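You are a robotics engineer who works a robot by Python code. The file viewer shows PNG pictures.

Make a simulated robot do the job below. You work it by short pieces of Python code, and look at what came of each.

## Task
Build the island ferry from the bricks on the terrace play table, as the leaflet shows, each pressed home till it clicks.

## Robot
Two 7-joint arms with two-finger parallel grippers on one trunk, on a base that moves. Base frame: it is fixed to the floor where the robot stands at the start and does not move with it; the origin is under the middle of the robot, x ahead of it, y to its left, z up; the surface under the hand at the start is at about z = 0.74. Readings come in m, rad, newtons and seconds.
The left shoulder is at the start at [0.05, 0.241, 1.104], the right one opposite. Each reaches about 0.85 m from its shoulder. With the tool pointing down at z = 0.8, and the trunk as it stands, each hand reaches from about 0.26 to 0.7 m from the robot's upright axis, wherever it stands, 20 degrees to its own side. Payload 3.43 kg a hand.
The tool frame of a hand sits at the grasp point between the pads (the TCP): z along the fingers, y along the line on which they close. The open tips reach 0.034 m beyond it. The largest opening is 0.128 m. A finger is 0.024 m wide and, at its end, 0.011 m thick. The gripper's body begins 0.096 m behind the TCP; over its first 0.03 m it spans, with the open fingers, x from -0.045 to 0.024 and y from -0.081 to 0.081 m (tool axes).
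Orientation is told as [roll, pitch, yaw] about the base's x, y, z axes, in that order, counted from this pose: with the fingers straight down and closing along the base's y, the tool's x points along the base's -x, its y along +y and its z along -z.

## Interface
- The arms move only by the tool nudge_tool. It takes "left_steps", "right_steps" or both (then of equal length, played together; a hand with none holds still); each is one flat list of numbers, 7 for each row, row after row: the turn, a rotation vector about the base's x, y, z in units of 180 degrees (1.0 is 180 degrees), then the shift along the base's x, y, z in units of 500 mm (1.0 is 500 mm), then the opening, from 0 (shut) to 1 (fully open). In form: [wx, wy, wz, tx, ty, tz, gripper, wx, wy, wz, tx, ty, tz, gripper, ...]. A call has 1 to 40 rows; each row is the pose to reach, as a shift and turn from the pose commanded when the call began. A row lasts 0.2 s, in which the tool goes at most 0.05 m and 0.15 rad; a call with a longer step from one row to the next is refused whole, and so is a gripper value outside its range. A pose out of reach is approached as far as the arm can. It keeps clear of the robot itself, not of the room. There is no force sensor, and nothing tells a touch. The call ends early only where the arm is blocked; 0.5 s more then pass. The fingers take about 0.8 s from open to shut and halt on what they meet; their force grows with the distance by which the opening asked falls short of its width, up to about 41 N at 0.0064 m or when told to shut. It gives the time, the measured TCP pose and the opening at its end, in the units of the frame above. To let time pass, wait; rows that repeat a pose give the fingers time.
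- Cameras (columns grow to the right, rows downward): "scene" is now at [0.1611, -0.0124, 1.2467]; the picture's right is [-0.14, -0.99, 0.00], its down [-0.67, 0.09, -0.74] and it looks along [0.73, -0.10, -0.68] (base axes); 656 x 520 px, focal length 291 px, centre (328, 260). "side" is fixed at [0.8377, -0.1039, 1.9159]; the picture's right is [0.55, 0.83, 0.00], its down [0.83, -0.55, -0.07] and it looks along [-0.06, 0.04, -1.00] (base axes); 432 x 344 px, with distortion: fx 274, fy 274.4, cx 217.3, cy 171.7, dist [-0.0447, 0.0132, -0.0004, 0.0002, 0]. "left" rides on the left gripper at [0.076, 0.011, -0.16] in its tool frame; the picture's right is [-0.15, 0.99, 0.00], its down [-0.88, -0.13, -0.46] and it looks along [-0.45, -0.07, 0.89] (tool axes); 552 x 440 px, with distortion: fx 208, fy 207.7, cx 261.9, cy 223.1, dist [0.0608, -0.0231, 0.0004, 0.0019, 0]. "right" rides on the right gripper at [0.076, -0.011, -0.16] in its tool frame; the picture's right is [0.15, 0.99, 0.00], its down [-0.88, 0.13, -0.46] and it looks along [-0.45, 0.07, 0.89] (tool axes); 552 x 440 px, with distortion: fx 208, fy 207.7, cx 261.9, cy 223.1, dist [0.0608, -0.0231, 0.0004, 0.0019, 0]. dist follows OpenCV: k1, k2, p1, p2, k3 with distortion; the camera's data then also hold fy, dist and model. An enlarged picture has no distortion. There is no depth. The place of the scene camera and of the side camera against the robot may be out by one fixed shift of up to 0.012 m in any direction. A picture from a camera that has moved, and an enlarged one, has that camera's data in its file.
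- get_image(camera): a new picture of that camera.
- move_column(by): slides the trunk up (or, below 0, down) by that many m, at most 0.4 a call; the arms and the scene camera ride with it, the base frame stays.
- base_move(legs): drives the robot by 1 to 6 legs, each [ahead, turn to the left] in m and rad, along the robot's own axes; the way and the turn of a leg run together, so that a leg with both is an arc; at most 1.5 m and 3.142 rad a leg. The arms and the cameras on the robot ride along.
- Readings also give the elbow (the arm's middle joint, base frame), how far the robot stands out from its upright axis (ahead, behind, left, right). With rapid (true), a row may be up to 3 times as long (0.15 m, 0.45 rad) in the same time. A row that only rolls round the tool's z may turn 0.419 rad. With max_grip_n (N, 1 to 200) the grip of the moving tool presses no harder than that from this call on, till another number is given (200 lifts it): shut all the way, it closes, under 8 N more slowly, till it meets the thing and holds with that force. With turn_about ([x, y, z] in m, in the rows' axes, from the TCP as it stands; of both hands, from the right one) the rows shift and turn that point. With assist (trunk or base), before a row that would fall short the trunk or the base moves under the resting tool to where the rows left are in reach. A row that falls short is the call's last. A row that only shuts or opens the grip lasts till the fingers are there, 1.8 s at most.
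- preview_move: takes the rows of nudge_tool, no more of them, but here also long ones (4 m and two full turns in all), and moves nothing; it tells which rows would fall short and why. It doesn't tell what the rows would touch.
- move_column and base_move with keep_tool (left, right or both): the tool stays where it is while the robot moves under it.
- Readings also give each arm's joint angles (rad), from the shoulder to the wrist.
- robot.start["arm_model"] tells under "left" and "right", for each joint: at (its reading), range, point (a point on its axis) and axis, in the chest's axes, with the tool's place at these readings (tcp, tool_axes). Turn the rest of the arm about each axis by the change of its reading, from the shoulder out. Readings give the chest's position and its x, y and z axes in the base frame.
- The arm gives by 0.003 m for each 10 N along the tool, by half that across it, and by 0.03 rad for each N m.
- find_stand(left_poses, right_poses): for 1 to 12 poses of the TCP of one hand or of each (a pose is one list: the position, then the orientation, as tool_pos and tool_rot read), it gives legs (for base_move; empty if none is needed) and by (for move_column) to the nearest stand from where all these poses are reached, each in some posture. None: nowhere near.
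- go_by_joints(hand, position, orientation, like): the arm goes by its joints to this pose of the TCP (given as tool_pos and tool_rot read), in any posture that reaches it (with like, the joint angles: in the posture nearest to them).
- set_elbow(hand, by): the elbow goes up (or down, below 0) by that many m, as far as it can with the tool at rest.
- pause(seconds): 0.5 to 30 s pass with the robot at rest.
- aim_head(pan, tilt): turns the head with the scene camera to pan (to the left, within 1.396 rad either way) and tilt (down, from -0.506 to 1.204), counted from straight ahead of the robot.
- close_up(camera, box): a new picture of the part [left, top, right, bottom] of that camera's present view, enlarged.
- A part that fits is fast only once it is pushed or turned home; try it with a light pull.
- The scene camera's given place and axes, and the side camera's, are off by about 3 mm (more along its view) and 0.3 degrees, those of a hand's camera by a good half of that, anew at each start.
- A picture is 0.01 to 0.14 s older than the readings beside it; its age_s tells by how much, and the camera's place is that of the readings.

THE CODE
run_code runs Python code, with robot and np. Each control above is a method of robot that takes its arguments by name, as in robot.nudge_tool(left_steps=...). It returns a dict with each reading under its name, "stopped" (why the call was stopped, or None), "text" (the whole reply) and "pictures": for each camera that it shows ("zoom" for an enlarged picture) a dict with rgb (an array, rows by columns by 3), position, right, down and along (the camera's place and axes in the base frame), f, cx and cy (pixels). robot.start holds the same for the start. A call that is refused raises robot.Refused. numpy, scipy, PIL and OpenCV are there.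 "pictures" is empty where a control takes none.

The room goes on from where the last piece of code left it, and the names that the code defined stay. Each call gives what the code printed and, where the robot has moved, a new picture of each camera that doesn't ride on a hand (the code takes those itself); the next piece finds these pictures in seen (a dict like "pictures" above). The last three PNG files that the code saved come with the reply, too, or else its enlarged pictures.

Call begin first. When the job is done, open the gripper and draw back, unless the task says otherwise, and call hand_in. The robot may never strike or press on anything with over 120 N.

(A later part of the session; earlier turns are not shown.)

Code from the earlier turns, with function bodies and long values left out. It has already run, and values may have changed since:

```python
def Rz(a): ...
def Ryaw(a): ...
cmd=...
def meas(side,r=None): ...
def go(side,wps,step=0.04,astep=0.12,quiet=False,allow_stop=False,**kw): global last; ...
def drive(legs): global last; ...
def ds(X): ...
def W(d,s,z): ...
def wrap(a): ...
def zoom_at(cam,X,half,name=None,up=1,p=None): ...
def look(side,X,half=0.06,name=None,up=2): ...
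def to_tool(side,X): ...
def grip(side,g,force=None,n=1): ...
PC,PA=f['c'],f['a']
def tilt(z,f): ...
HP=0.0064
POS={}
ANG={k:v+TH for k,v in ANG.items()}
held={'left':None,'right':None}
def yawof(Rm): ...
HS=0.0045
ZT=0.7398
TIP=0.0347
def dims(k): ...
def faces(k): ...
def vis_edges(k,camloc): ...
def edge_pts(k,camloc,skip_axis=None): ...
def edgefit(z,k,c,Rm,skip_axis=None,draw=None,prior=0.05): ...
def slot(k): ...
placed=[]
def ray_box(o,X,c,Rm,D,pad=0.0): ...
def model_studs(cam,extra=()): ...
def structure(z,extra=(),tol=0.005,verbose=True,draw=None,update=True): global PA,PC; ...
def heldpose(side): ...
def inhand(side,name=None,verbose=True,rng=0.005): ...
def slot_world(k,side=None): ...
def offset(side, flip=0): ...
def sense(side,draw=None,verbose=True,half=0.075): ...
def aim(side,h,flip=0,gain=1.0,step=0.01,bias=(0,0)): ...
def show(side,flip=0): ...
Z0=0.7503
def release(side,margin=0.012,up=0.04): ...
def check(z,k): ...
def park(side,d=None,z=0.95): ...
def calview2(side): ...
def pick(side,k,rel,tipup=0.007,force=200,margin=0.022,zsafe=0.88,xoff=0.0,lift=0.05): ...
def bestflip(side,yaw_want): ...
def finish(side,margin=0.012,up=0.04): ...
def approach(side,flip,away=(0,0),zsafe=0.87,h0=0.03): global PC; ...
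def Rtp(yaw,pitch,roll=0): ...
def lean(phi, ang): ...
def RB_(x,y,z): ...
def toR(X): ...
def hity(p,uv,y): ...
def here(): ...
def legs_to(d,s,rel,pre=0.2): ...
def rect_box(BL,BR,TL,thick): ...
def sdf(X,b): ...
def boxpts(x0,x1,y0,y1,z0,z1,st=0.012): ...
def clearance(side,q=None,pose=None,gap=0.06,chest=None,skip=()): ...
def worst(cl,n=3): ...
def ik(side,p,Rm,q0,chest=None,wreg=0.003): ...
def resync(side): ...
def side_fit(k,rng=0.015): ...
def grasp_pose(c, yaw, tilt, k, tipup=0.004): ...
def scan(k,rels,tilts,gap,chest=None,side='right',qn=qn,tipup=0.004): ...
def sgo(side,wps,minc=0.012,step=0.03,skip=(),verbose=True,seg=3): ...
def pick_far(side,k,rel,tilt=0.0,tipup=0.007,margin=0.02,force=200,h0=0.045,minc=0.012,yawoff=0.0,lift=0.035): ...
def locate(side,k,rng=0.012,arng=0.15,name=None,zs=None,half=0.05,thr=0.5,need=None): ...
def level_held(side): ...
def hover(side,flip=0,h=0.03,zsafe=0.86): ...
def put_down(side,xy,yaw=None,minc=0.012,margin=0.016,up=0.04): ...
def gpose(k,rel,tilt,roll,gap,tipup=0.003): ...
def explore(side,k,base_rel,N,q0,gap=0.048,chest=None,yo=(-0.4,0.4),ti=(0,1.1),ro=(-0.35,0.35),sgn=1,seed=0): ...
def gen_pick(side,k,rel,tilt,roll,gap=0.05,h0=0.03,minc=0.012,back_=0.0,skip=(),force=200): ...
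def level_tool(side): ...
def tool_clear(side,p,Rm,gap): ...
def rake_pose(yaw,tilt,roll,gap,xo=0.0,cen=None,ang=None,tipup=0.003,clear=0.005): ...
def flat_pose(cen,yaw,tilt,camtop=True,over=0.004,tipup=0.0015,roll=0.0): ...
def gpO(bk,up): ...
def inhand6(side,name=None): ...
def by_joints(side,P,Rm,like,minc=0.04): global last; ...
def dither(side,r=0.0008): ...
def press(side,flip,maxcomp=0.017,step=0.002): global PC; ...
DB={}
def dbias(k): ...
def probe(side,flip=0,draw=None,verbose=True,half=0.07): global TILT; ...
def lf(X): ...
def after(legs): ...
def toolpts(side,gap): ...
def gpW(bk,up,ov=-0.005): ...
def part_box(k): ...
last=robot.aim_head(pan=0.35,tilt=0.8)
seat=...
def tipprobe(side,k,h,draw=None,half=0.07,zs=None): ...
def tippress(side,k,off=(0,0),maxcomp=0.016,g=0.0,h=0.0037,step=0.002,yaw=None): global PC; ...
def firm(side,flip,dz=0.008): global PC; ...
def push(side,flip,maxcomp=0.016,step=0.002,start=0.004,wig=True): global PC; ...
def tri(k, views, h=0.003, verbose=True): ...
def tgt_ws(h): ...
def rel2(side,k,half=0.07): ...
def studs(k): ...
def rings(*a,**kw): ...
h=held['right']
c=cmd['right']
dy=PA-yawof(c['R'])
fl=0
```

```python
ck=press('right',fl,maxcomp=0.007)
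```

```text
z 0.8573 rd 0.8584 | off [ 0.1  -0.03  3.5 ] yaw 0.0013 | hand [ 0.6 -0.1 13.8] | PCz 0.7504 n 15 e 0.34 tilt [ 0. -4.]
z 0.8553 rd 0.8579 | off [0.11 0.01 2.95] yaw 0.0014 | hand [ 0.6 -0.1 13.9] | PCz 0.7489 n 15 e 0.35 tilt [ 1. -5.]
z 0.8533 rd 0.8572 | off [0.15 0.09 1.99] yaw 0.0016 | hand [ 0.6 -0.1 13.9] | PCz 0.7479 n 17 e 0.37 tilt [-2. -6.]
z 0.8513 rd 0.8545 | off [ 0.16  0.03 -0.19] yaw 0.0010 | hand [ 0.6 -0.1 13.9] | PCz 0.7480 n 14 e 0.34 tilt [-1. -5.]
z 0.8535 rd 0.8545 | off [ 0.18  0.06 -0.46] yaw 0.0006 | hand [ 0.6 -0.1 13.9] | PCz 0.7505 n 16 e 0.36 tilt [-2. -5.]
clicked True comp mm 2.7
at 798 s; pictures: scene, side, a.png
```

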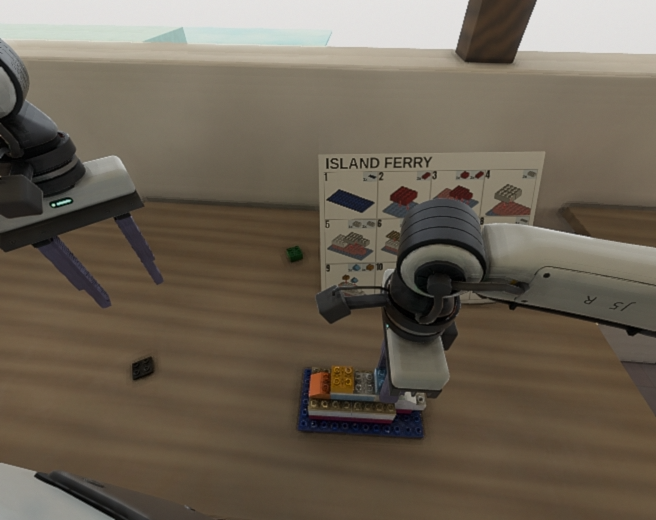

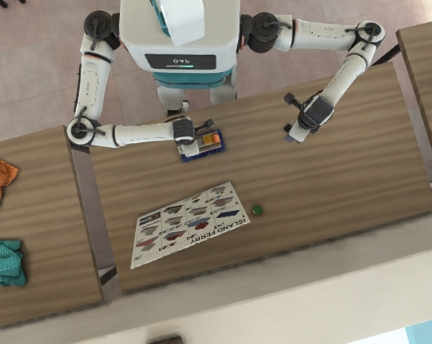

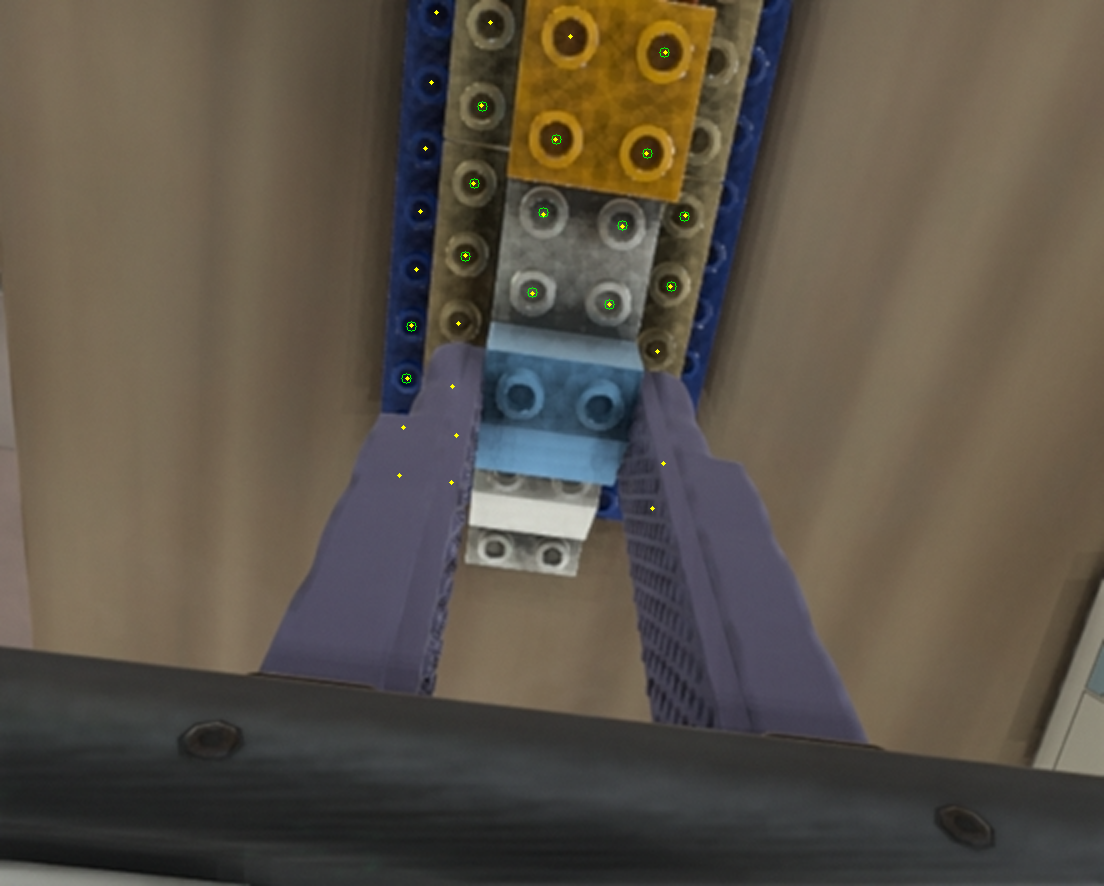

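```python
firm('right',fl,0.008); release('right',0.014,0.04); PC[2]=Z0
ps,a=slot_world('lbslope'); zr=look('right',ps,0.09); structure(zr,[(ps,Rz(a),dims('lbslope'))],tol=0.006); PC[2]=Z0
c=cmd['right']
sgo('right',[dict(p=[c['p'][0],c['p'][1],0.94]),dict(p=W(0.58,-0.14,0.96))],step=0.045,seg=5)
zs_=zoom_at('scene',ps+[0,0,-0.02],0.05,'b.png',2)
tri('lbslope',[zs_,zr],h=0.0); placed.append('lbslope')
go('left',[dict(p=POS['black']+[0.003,-0.004,0.14],R=Ryaw(ANG['black']),g=0.42),dict(p=POS['black']+[0.003,-0.004,0.07])],step=0.04)
POS['black']+=[0.003,-0.004,0]
z=look('left',POS['black'],0.06,'a.png')
```

```text
z 0.8455 rd 0.8543 | off [ 0.16  0.02 -0.31] yaw 0.0002 | hand [ 0.6 -0.1 13.9] | PCz 0.7423 n 15 e 0.37 tilt [-2. -6.]
z 0.8535 rd 0.8544 | off [ 0.18  0.08 -0.2 ] yaw 0.0008 | hand [ 0.6 -0.1 14. ] | PCz 0.7502 n 14 e 0.34 tilt [-1. -5.]
  struct shift mm [0.23 0.61 1.85] da 0.0005 n 24 / 24 / 40 e 0.43
right t 803.8 pos [ 0.5003 -0.3242  0.9611] rpy [ 0.002  0.008 -1.873] err mm [-0.5  0.2  1.1] mrad [ 7. -4.  1.] gap 0.0459 q [ 1.54  1.08 -1.26  2.13 -1.42  1.82 -0.81] stop None
   least clearance (0.252, 'leaflet/finger') elbow [ 0.362 -0.333  1.116] chest z 1.1181
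  struct shift mm [-4.56  3.27  6.1 ] da -0.009 n 18 / 18 / 39 e 0.57
   at [ 0.45  0.2  -0.02] ray [ 0.15  0.38 -0.91] yaw 0.0039
  struct shift mm [0.   0.   1.86] da -0.0 n 24 / 24 / 40 e 0.43
   at [-0.08  0.11 -0.02] ray [ 0.29  0.05 -0.96] yaw 0.0074
tri lbslope [ 0.27  0.21 -0.33]
left t 805.3 pos [0.793  0.2996 0.8175] rpy [ 0.003 -0.002  0.216] err mm [ 0.3  0.4 -3.2] mrad [ 3. -1.  1.] gap 0.0535 q [ 1.24  1.83 -1.53  2.34 -1.71  1.32 -1.79] stop None
at 805 s; pictures: scene, side, b.png, a.png
```

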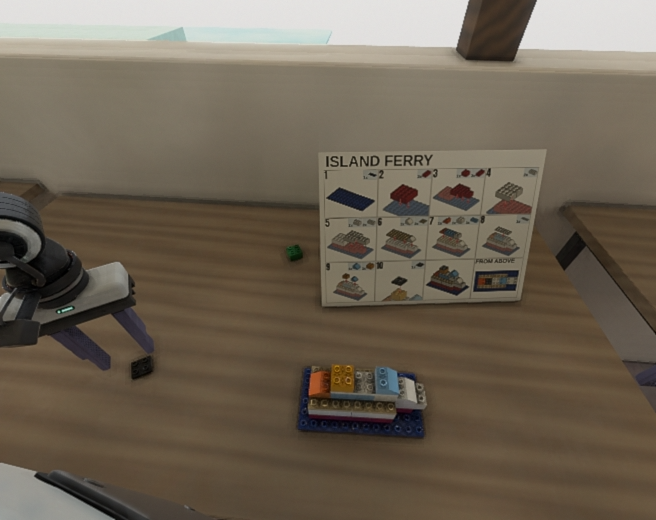

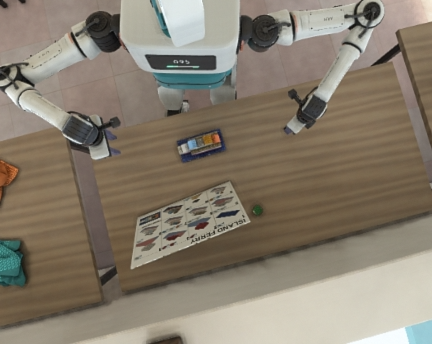

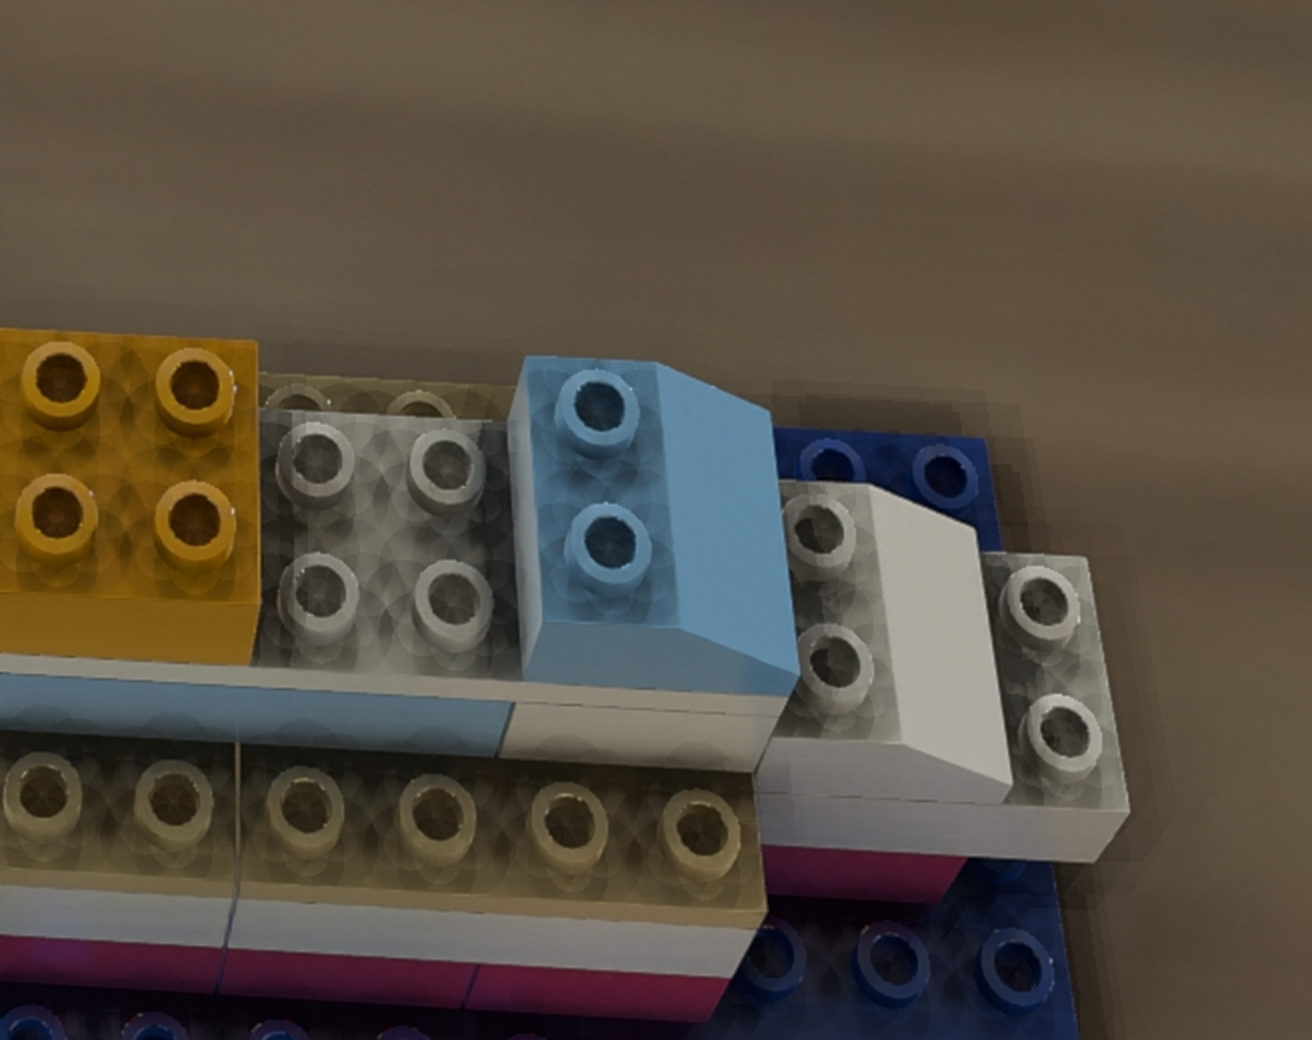

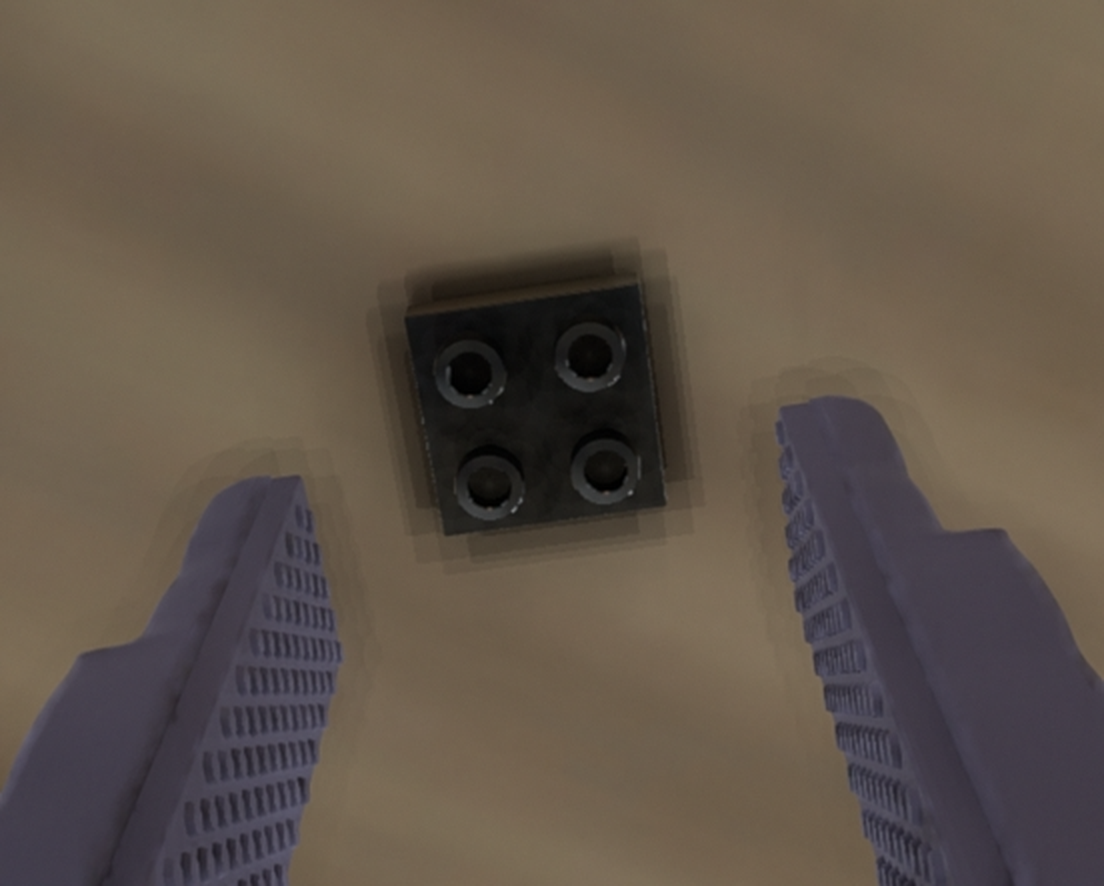

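```python
k='black'; side='left'
z,f=locate(side,k,thr=0.4)
POS[k][2]=ZT+HP+HS
go(side,dict(p=POS[k]+[0,0,0.04],R=Ryaw(ANG[k])),step=0.015); z,f=locate(side,k,0.005,0.06,thr=0.4)
go(side,dict(p=[POS[k][0],POS[k][1],0.7795],R=Ryaw(ANG[k])),step=0.008); z,f=locate(side,k,0.005,0.06,thr=0.4,name='a.png',zs=0.004)
print(to_tool(side,POS[k]))
```

```text
found [0.7897 0.297  0.7531] ds [0.6465 0.5421] a 0.2115 n 4 / 4 rms px 0.15 minsc 0.82
left t 806.3 pos [0.7874 0.2986 0.7905] rpy [ 0.003 -0.004  0.216] err mm [-2.3  1.6 -0.2] mrad [ 4. -3.  5.] gap 0.0535 q [ 1.18  1.79 -1.59  2.33 -1.79  1.23 -1.75] stop None
  found [0.791  0.2965 0.7512] ds [0.648 0.542] a 0.2096 n 4 / 4 rms px 0.08 minsc 0.74
left t 806.9 pos [0.7899 0.2965 0.7783] rpy [ 0.003 -0.004  0.206] err mm [-1.1  0.  -1.2] mrad [ 4. -3. -4.] gap 0.0535 q [ 1.16  1.77 -1.61  2.3  -1.82  1.2  -1.75] stop None
  found [0.7895 0.2965 0.7519] ds [0.6465 0.5416] a 0.2162 n 4 / 4 rms px 0.05 minsc 0.8
[[0.0015 0.0004 0.0276]]
at 807 s; pictures: scene, side, a.png
```

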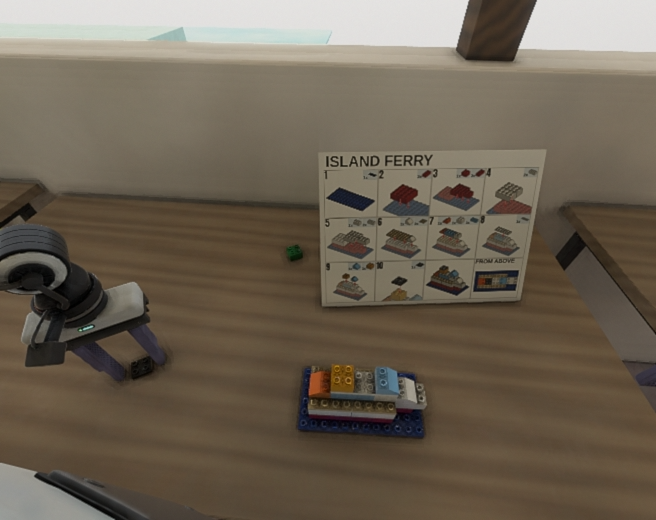

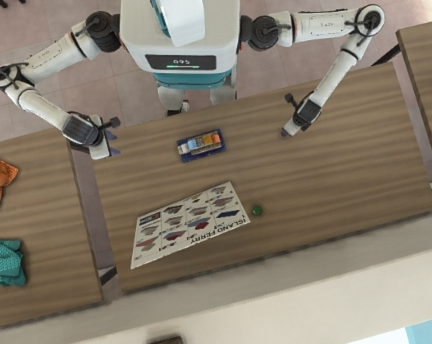

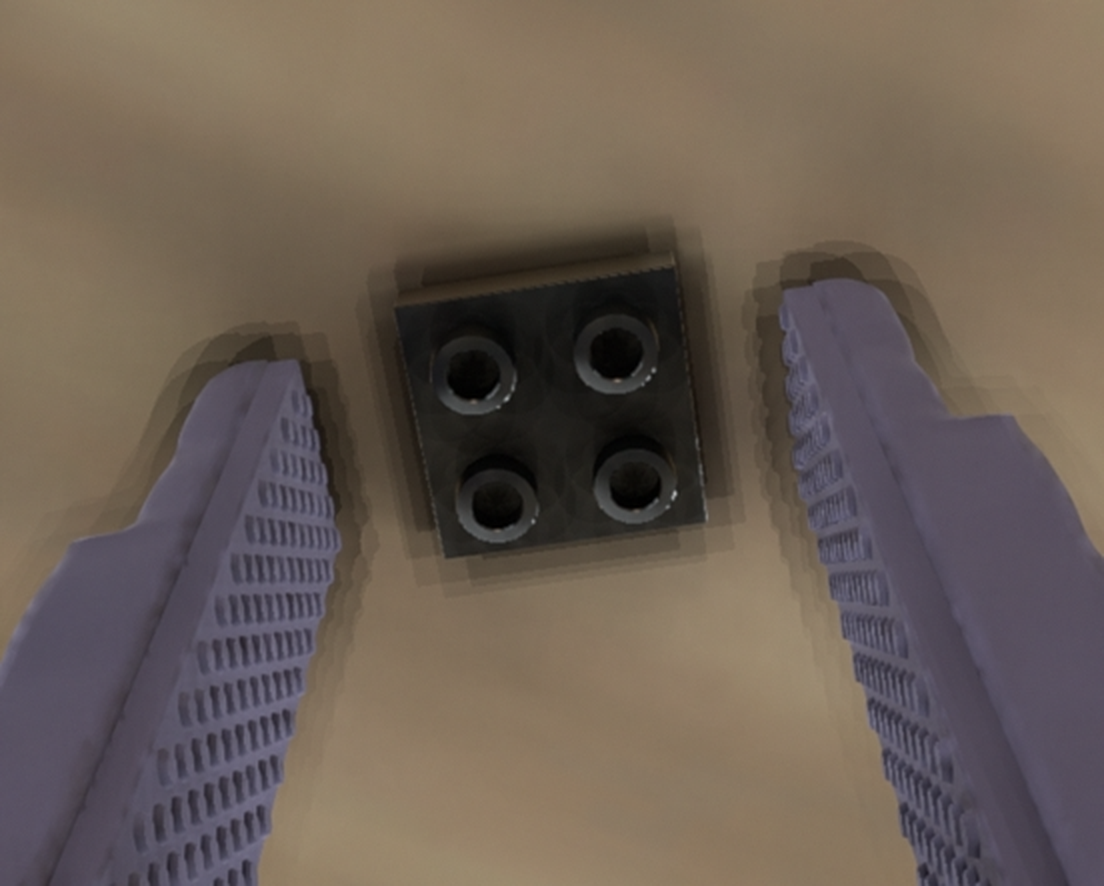

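```python
c=cmd[side]; e=POS[k]-c['p']
go(side,dict(p=c['p']+[0.7*e[0],0.7*e[1],-0.0025],R=Ryaw(ANG[k]-0.002))); z,f=locate(side,k,0.005,0.06,thr=0.4,zs=0.004); print(to_tool(side,POS[k]))
held[side]=dict(k=k,c=to_tool(side,POS[k])[0],a=wrap(ANG[k]-yawof(cmd[side]['R'])),w=0.0314)
grip(side,0.0,200); print('gap',last[side+'_finger_gap'])
go(side,[dict(p=cmd[side]['p']+[0,0,0.008],step=0.008),dict(p=cmd[side]['p']+[0,0,0.04],step=0.02)])
z,f=inhand(side,'c.png')
```

```text
left t 807.5 pos [0.7883 0.297  0.776 ] rpy [ 0.003 -0.003  0.216] err mm [-1.7  0.5 -1. ] mrad [ 4. -2.  2.] gap 0.0535 q [ 1.16  1.77 -1.61  2.31 -1.83  1.19 -1.74] stop None
  found [0.7906 0.2968 0.7505] ds [0.6474 0.5422] a 0.2124 n 4 / 4 rms px 0.17 minsc 0.78
[[-0.0006  0.0002  0.0265]]
gap 0.0305
left t 809.8 pos [0.7894 0.297  0.8177] rpy [ 0.003 -0.003  0.216] err mm [-0.6  0.5  0.7] mrad [ 4. -2.  2.] gap 0.0305 q [ 1.21  1.82 -1.51  2.35 -1.72  1.3  -1.77] stop None
  in hand mm [-1.18 -0.11 27.71] ring [-0.49  0.07 25.9 ] a -0.0063 -0.0021 n 4 tilt(tool x,y) [0.013 0.014] fit 0.27 0.74
at 810 s; pictures: scene, side, c.png
```

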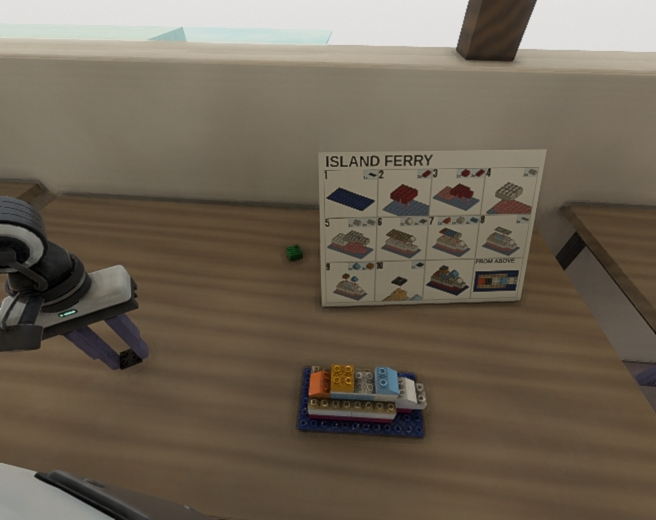

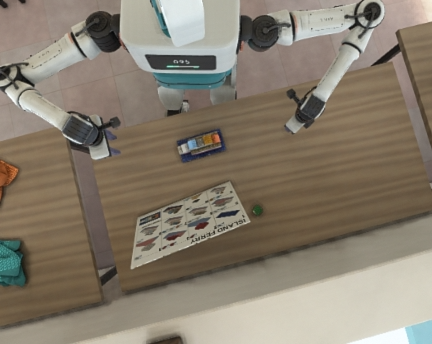

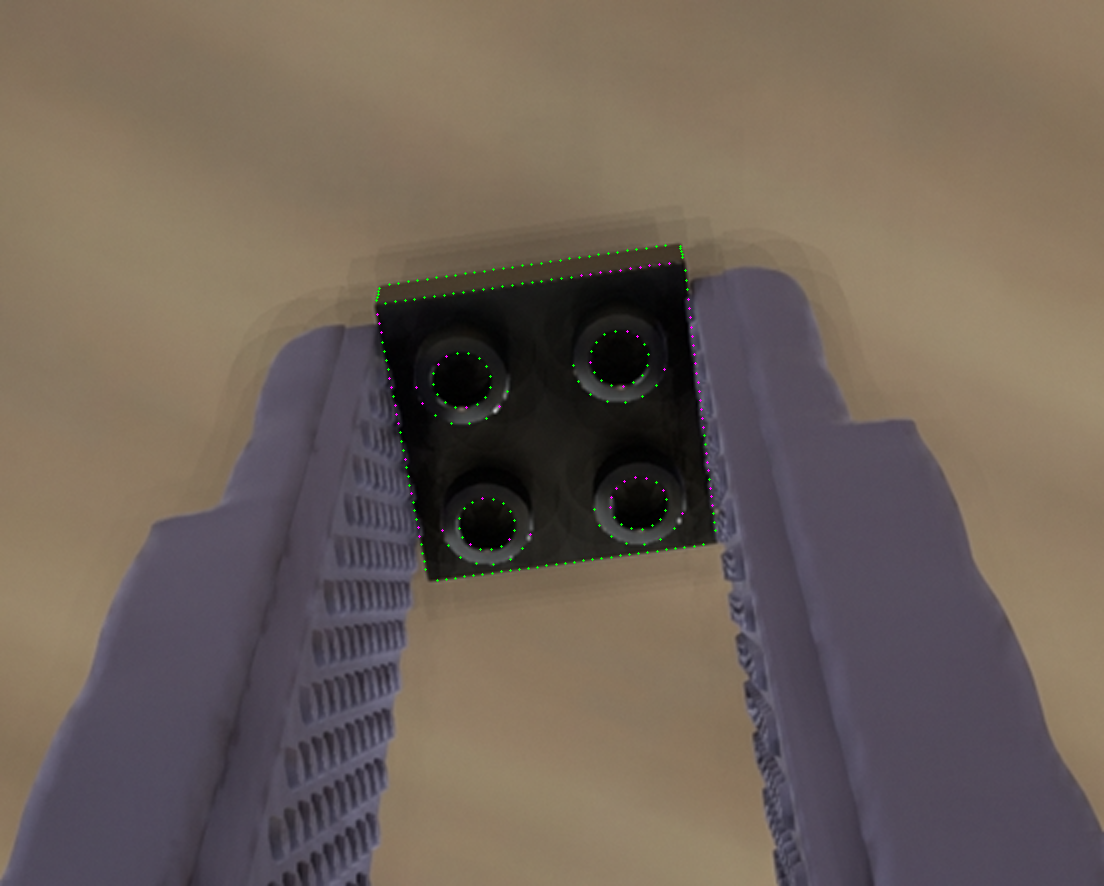

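```python
h=held['left']; h['c']=np.array([-0.0004,0.0,0.0257]); h['a']=-0.002; level_held('left'); DB['black']=0.0; PC[2]=Z0
sgo('left',[dict(p=W(0.69,0.50,0.87)),dict(p=W(0.68,0.34,0.93),R=Ryaw(1.1))],step=0.04,seg=5)
fl=bestflip('left',PA+np.pi); print(fl)
probe.__defaults__=(0,None,True,0.085)
approach('left',fl,away=(0,0),zsafe=0.925)
```

```text
left t 812.8 pos [0.7524 0.0942 0.9287] rpy [ 0.001 -0.005  1.094] err mm [-1.9 -1.1 -1.3] mrad [ 5. -1. -6.] gap 0.0305 q [ 1.54  1.03 -1.32  2.27 -1.44  1.76 -0.2 ] stop None
   least clearance (0.181, 'leaflet/finger') elbow [0.64  0.63  1.107] chest z 1.1083
3.141592653589793
left t 814.3 pos [ 0.6525 -0.0257  0.8998] rpy [-0.003 -0.004  1.269] err mm [ 0.1  1.6 -2.2] mrad [ 3. -4. -1.] gap 0.0305 q [ 1.54  0.48 -1.43  2.15 -1.53  1.69  0.41] stop None
z 0.9020 rd 0.8998 | off [-2.04 -0.67 26.44] yaw 0.0005 | hand [-0.3 -0.1 25.9] | PCz 0.7536 n 18 e 0.22 tilt [-1.  1.]
z 0.9026 rd 0.9018 | off [ 0.99  0.41 27.49] yaw -0.0002 | hand [-0.4  0.  26.1] | PCz 0.7529 n 17 e 0.26 tilt [-3. -0.]
z 0.9011 rd 0.9000 | off [-0.13 -0.46 26.19] yaw -0.0008 | hand [-0.5 -0.1 26.3] | PCz 0.7525 n 18 e 0.28 tilt [-3.  1.]
z 0.8839 rd 0.8821 | off [ 0.23 -0.56  8.53] yaw -0.0002 | hand [-0.4 -0.1 26.2] | PCz 0.7531 n 18 e 0.26 tilt [-2.  0.]
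z 0.8821 rd 0.8818 | off [0.3  0.26 7.61] yaw 0.0006 | hand [-0.5  0.  26.3] | PCz 0.7522 n 19 e 0.27 tilt [-3.  1.]
at 817 s; pictures: scene, side, a.png
```

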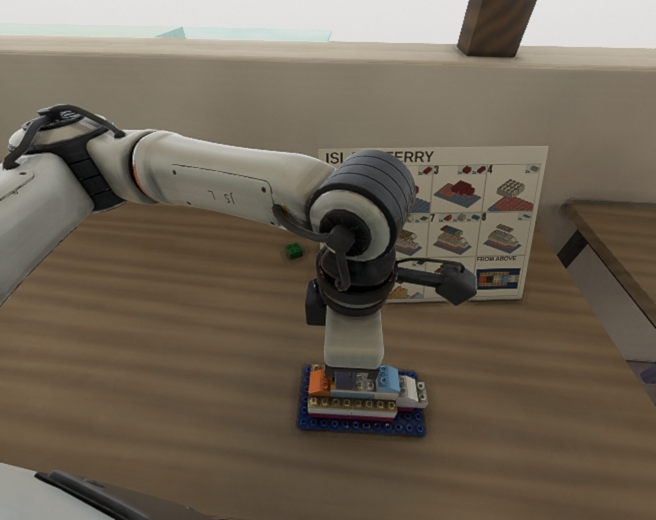

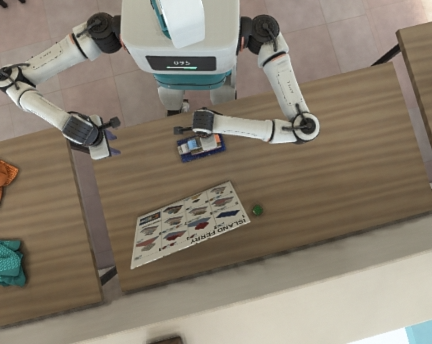

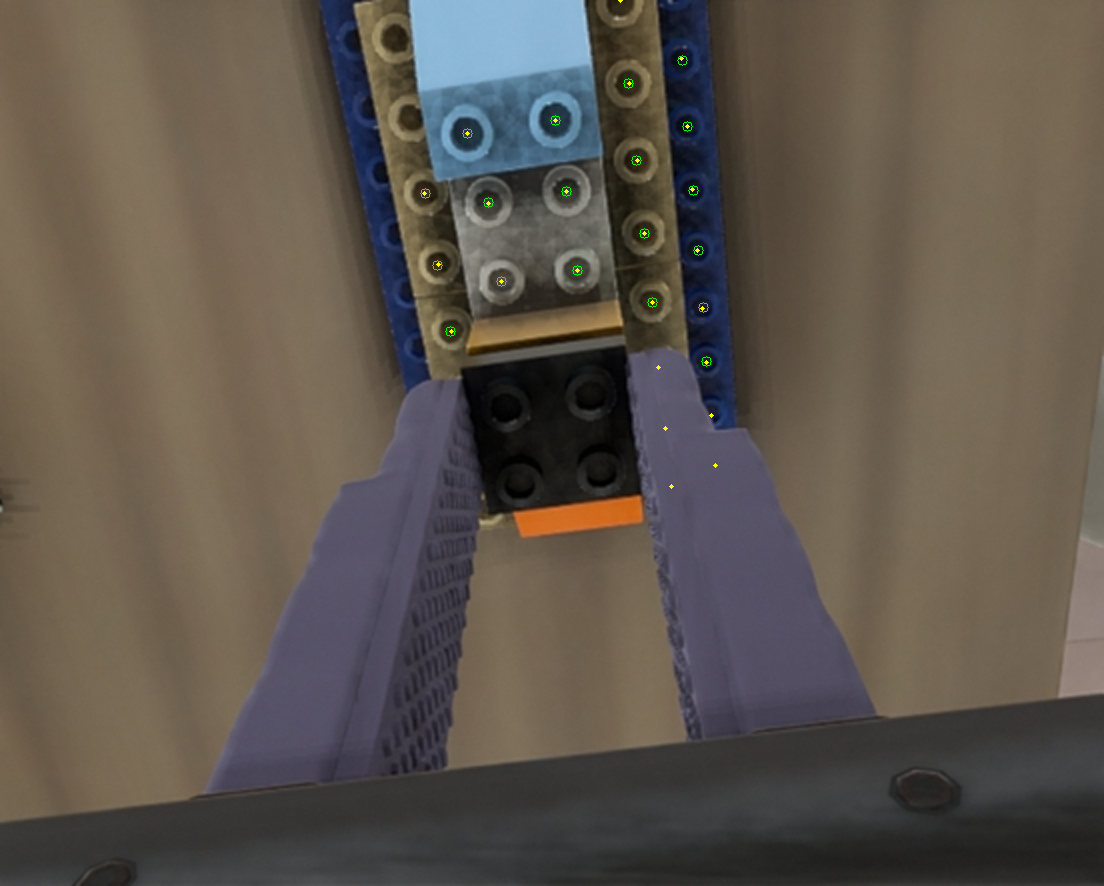

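```python
aim('left',0.0058,fl,0.3); d,da,_=probe('left',fl)
ck=press('left',fl,maxcomp=0.007)
```

```text
z 0.8803 rd 0.8795 | off [-0.75  0.29  5.05] yaw 0.0003 | hand [-0.6 -0.1 26.5] | PCz 0.7528 n 18 e 0.27 tilt [-3.  1.]
z 0.8785 rd 0.8775 | off [0.14 0.54 3.95] yaw 0.0013 | hand [-0.5 -0.1 26.4] | PCz 0.7521 n 17 e 0.26 tilt [-3.  1.]
z 0.8765 rd 0.8767 | off [0.08 0.59 2.75] yaw -0.0014 | hand [-0.4 -0.  26.3] | PCz 0.7514 n 18 e 0.32 tilt [-4.  1.]
z 0.8745 rd 0.8764 | off [-0.53  0.14  1.79] yaw -0.0009 | hand [-0.5 -0.1 26.3] | PCz 0.7504 n 17 e 0.21 tilt [-1. -0.]
z 0.8725 rd 0.8760 | off [-0.56  0.19  1.38] yaw -0.0008 | hand [-0.5 -0.1 26.3] | PCz 0.7488 n 17 e 0.29 tilt [-4.  0.]
  wiggle
z 0.8725 rd 0.8741 | off [-0.62  0.26  0.23] yaw -0.0021 | hand [-0.5 -0.1 26.3] | PCz 0.7499 n 19 e 0.33 tilt [-5. -3.]
z 0.8748 rd 0.8737 | off [-0.55  0.17 -0.01] yaw -0.0004 | hand [-0.4 -0.1 26.2] | PCz 0.7526 n 16 e 0.23 tilt [-3. -0.]
clicked True comp mm 2.8
at 822 s; pictures: scene, side, a.png
```

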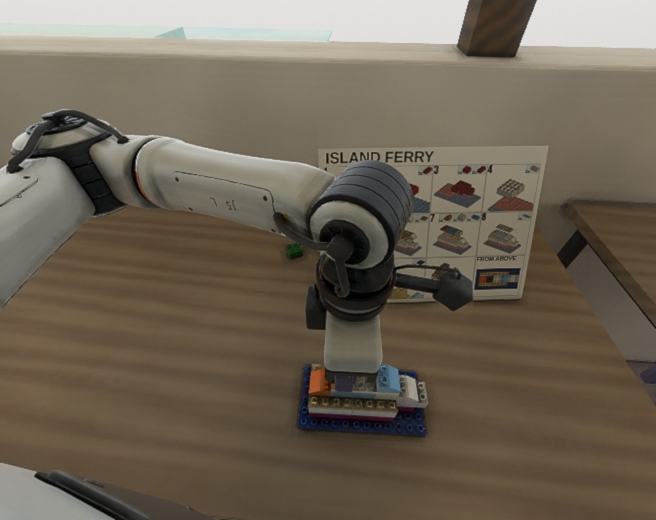

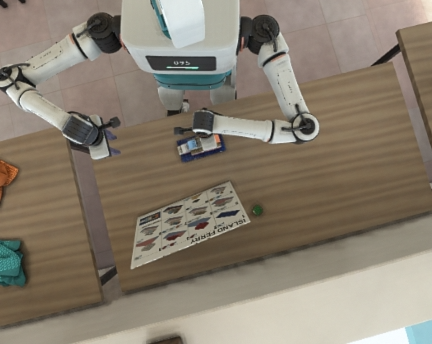

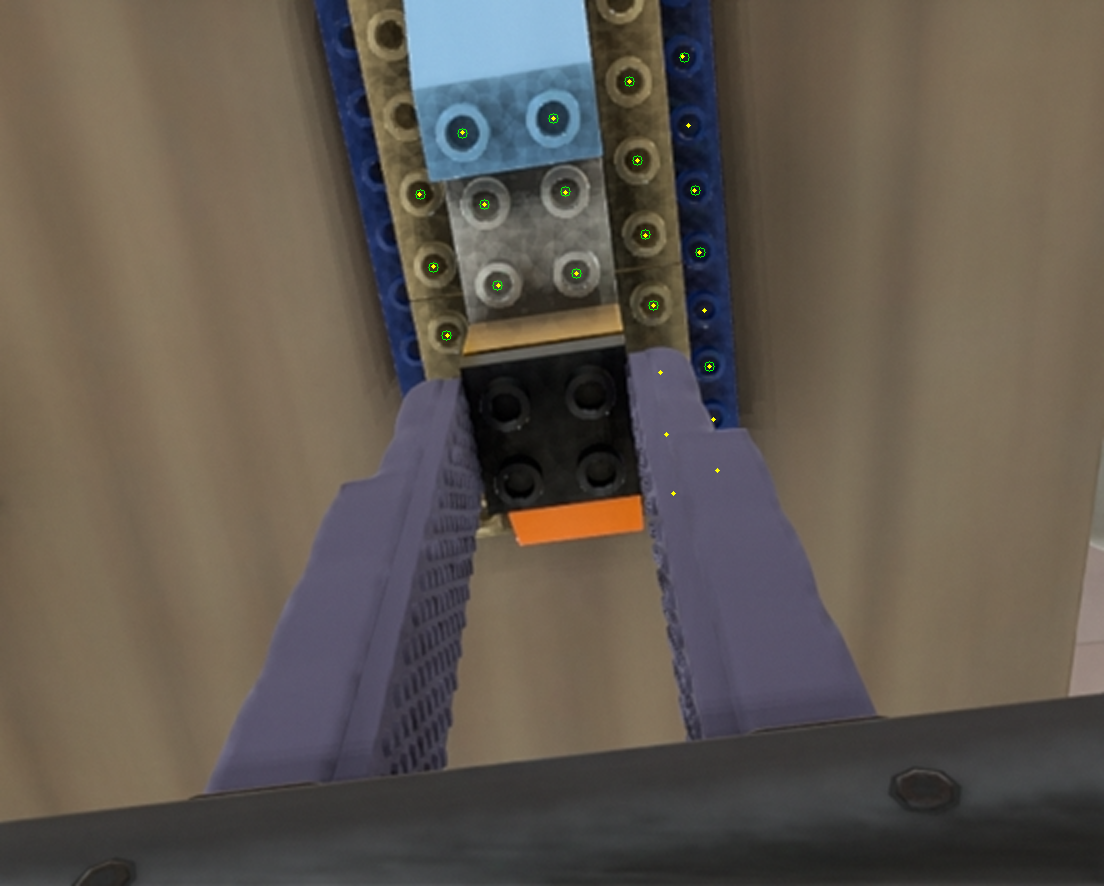

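```python
firm('left',fl,0.007); release('left',0.014,0.02); PC[2]=Z0
seat('left','black',half=0.085)
ps,a=slot_world('black')
go('left',dict(p=ps+[0,0,TIP+0.007]),step=0.01,quiet=True); grip('left',0.0,200); tipprobe('left','black',0)
ps,a=slot_world('black'); go('left',dict(p=ps+[0,0,TIP+0.001]),step=0.004,quiet=True); tipprobe('left','black',0); zc=cmd['left']['p'][2]
for i in range(4):
    go('left',dict(p=cmd['left']['p']-[0,0,0.0025]),quiet=True); PC[2]-=0.002; tipprobe('left','black',0); print(last['left_tool_pos'][2])
go('left',dict(p=[cmd['left']['p'][0],cmd['left']['p'][1],zc+0.02]),step=0.008,quiet=True); PC[2]=Z0; grip('left',0.5)
zl=look('left',ps,0.09,'a.png')
c=cmd['left']
sgo('left',[dict(p=[c['p'][0],c['p'][1],0.95]),dict(p=W(0.69,0.50,0.96),R=Ryaw(0.4))],step=0.045,seg=5)
zs_=zoom_at('scene',ps+[0,0,-0.02],0.05,'b.png',2)
tri('black',[zs_,zl],h=0.0)
zoom_at('scene',PC+[0,0,0.04],0.085,'c.png',2);
```

```text
z 0.8678 rd 0.8730 | off [-0.55  0.15 -1.68] yaw 0.0004 | hand [-0.4 -0.  26.2] | PCz 0.7473 n 18 e 0.32 tilt [-5.  1.]
z 0.8748 rd 0.8731 | off [-0.59  0.18 -1.55] yaw -0.0003 | hand [-0.5 -0.1 26.3] | PCz 0.7540 n 18 e 0.29 tilt [-2.  2.]
  struct shift mm [0.58 0.09 1.62] da -0.0002 n 22 / 22 / 41 e 0.3
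check black [-0.55  0.09 -1.25] yaw -0.0014 n 4
z 0.8896 PCz 0.7515 tip 7.4 part not seen
z 0.8832 PCz 0.7510 tip 1.5 part not seen
z 0.8807 PCz 0.7509 tip -0.9 part not seen
0.8816
z 0.8782 PCz 0.7486 tip -1.1 part not seen
0.8814
z 0.8757 PCz 0.7462 tip -1.2 part not seen
0.8813
z 0.8732 PCz 0.7438 tip -1.3 part not seen
0.8813
left t 833.2 pos [0.8151 0.2427 0.9599] rpy [0.002 0.001 0.396] err mm [-1.7 -0.2 -0.1] mrad [ 1.  2. -4.] gap 0.0642 q [ 1.49  1.57 -1.17  2.23 -1.37  1.83 -1.46] stop None
   least clearance (0.193, 'leaflet/finger') elbow [0.507 0.722 1.116] chest z 1.111
  struct shift mm [-6.35  4.63  9.17] da -0.0072 n 21 / 22 / 35 e 0.51
   at [ 0.34  0.01 -0.09] ray [ 0.03  0.4  -0.92] yaw 0.001
  struct shift mm [ 0.04 -1.28  1.24] da -0.0002 n 24 / 24 / 41 e 0.25
   at [-0.2   0.15 -0.07] ray [-0.32  0.05 -0.94] yaw 0.0005
tri black [ 0.16 -0.04  0.45]
at 833 s; pictures: scene, side, a.png, b.png, c.png
```

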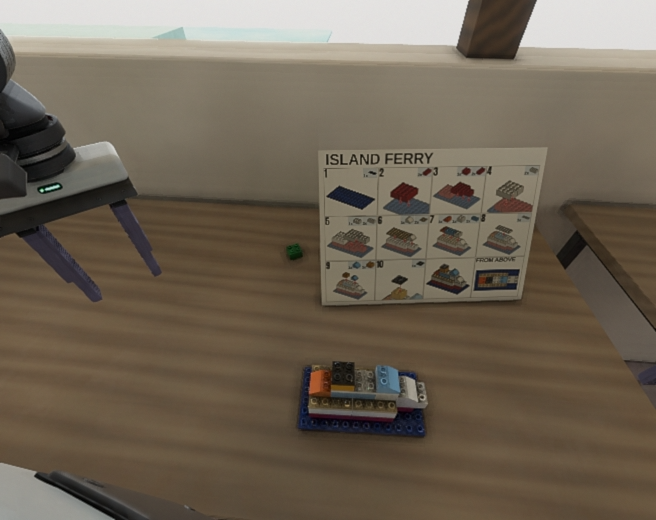

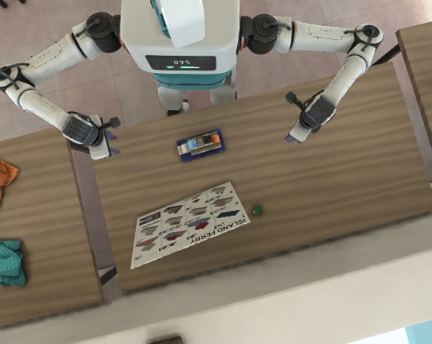

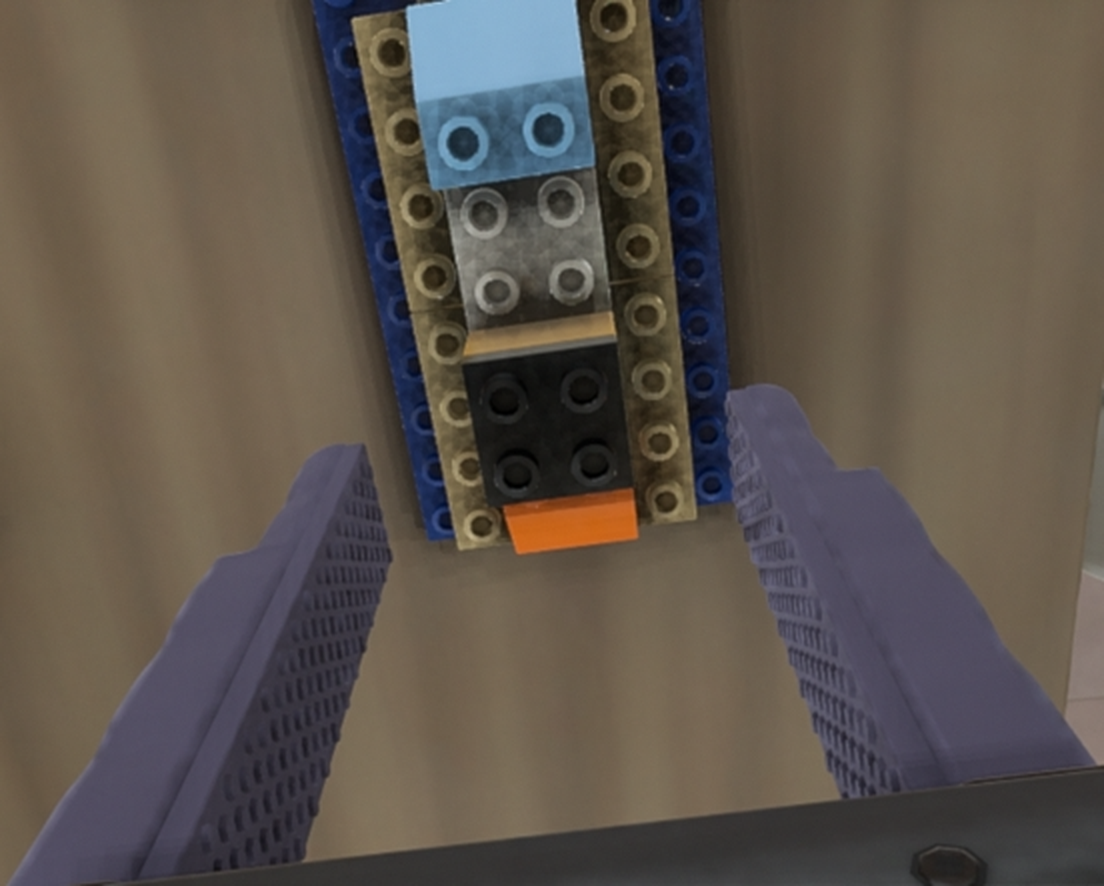

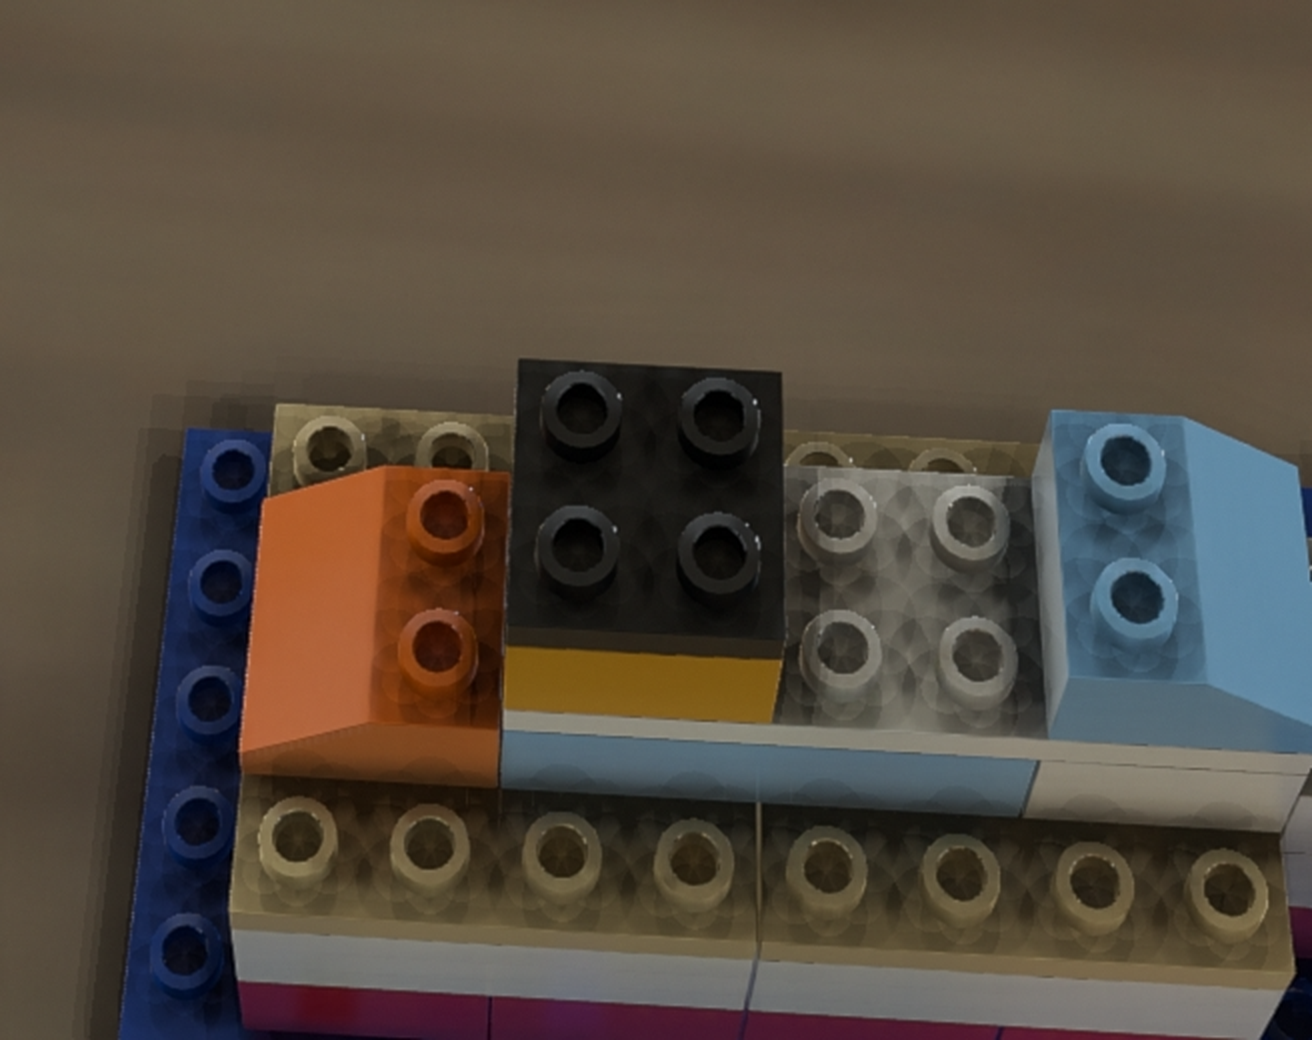

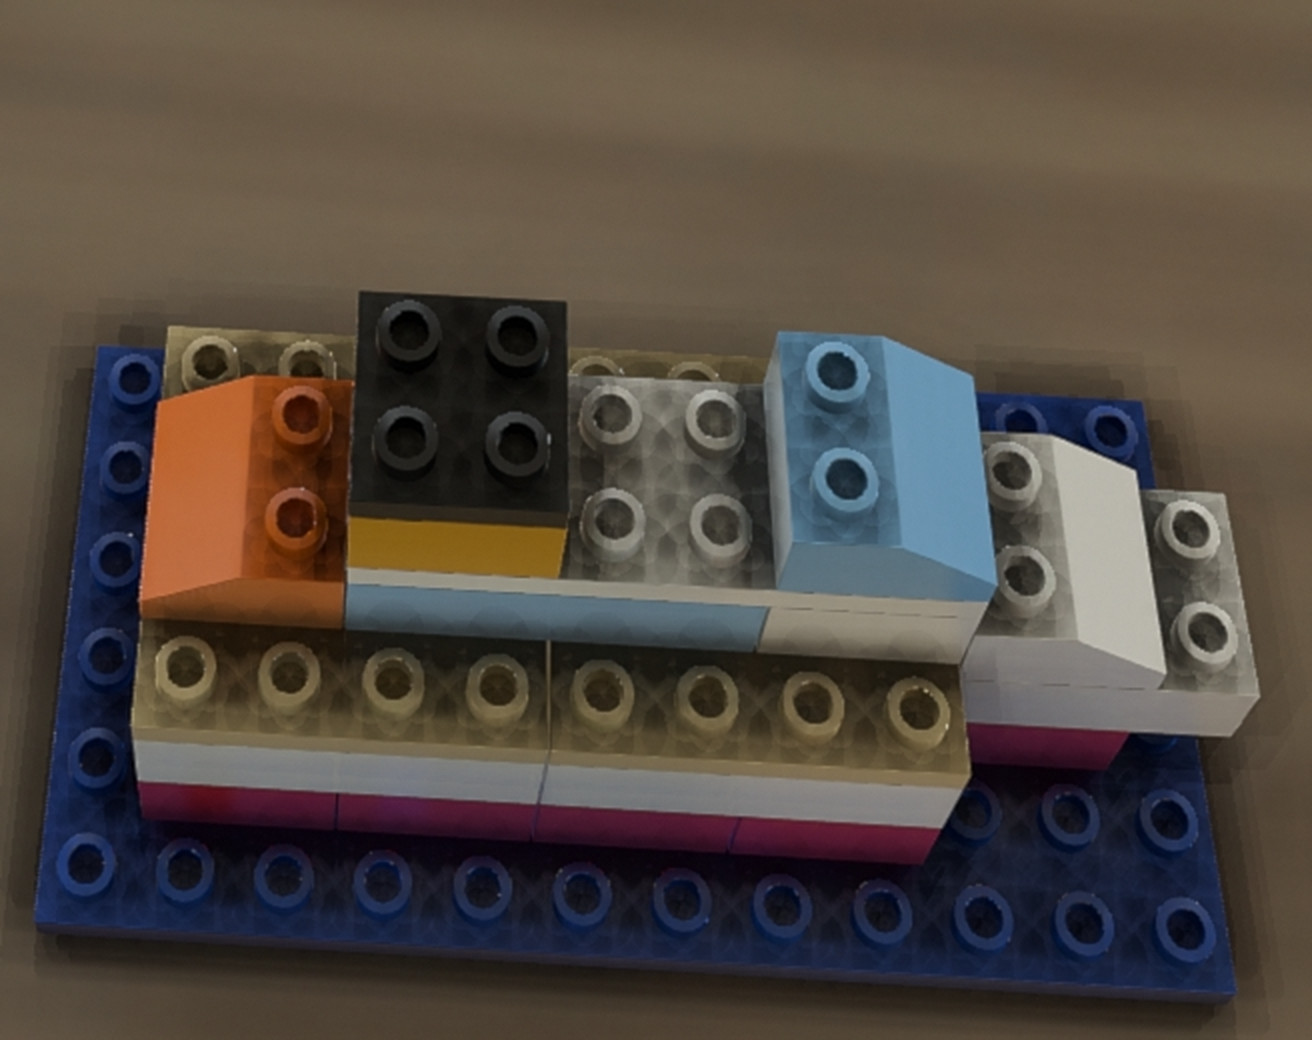

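```python
placed.append('black')
grip('left',1.0); grip('right',1.0)
r=drive([[-0.25,0]])
for s in ('left','right'): cmd[s]['p']=meas(s)[0]; print(s,ds(meas(s)[0]).round(3),meas(s)[0][2])
zoom_at('scene',PC+[0,0,0.04],0.07,'c.png',2);
```

```text
base None [0.1418, 0.2441, -0.602] [0.1398, 0.2456, 1.1099] ds [0.0504 0.2781 1.1099] hd -0.6054 out [0.451, 0.28, 0.613, 0.571]
left [0.446 0.566 0.959] 0.9586
right [ 0.337 -0.072  0.96 ] 0.96
at 838 s; pictures: scene, side, c.png
```

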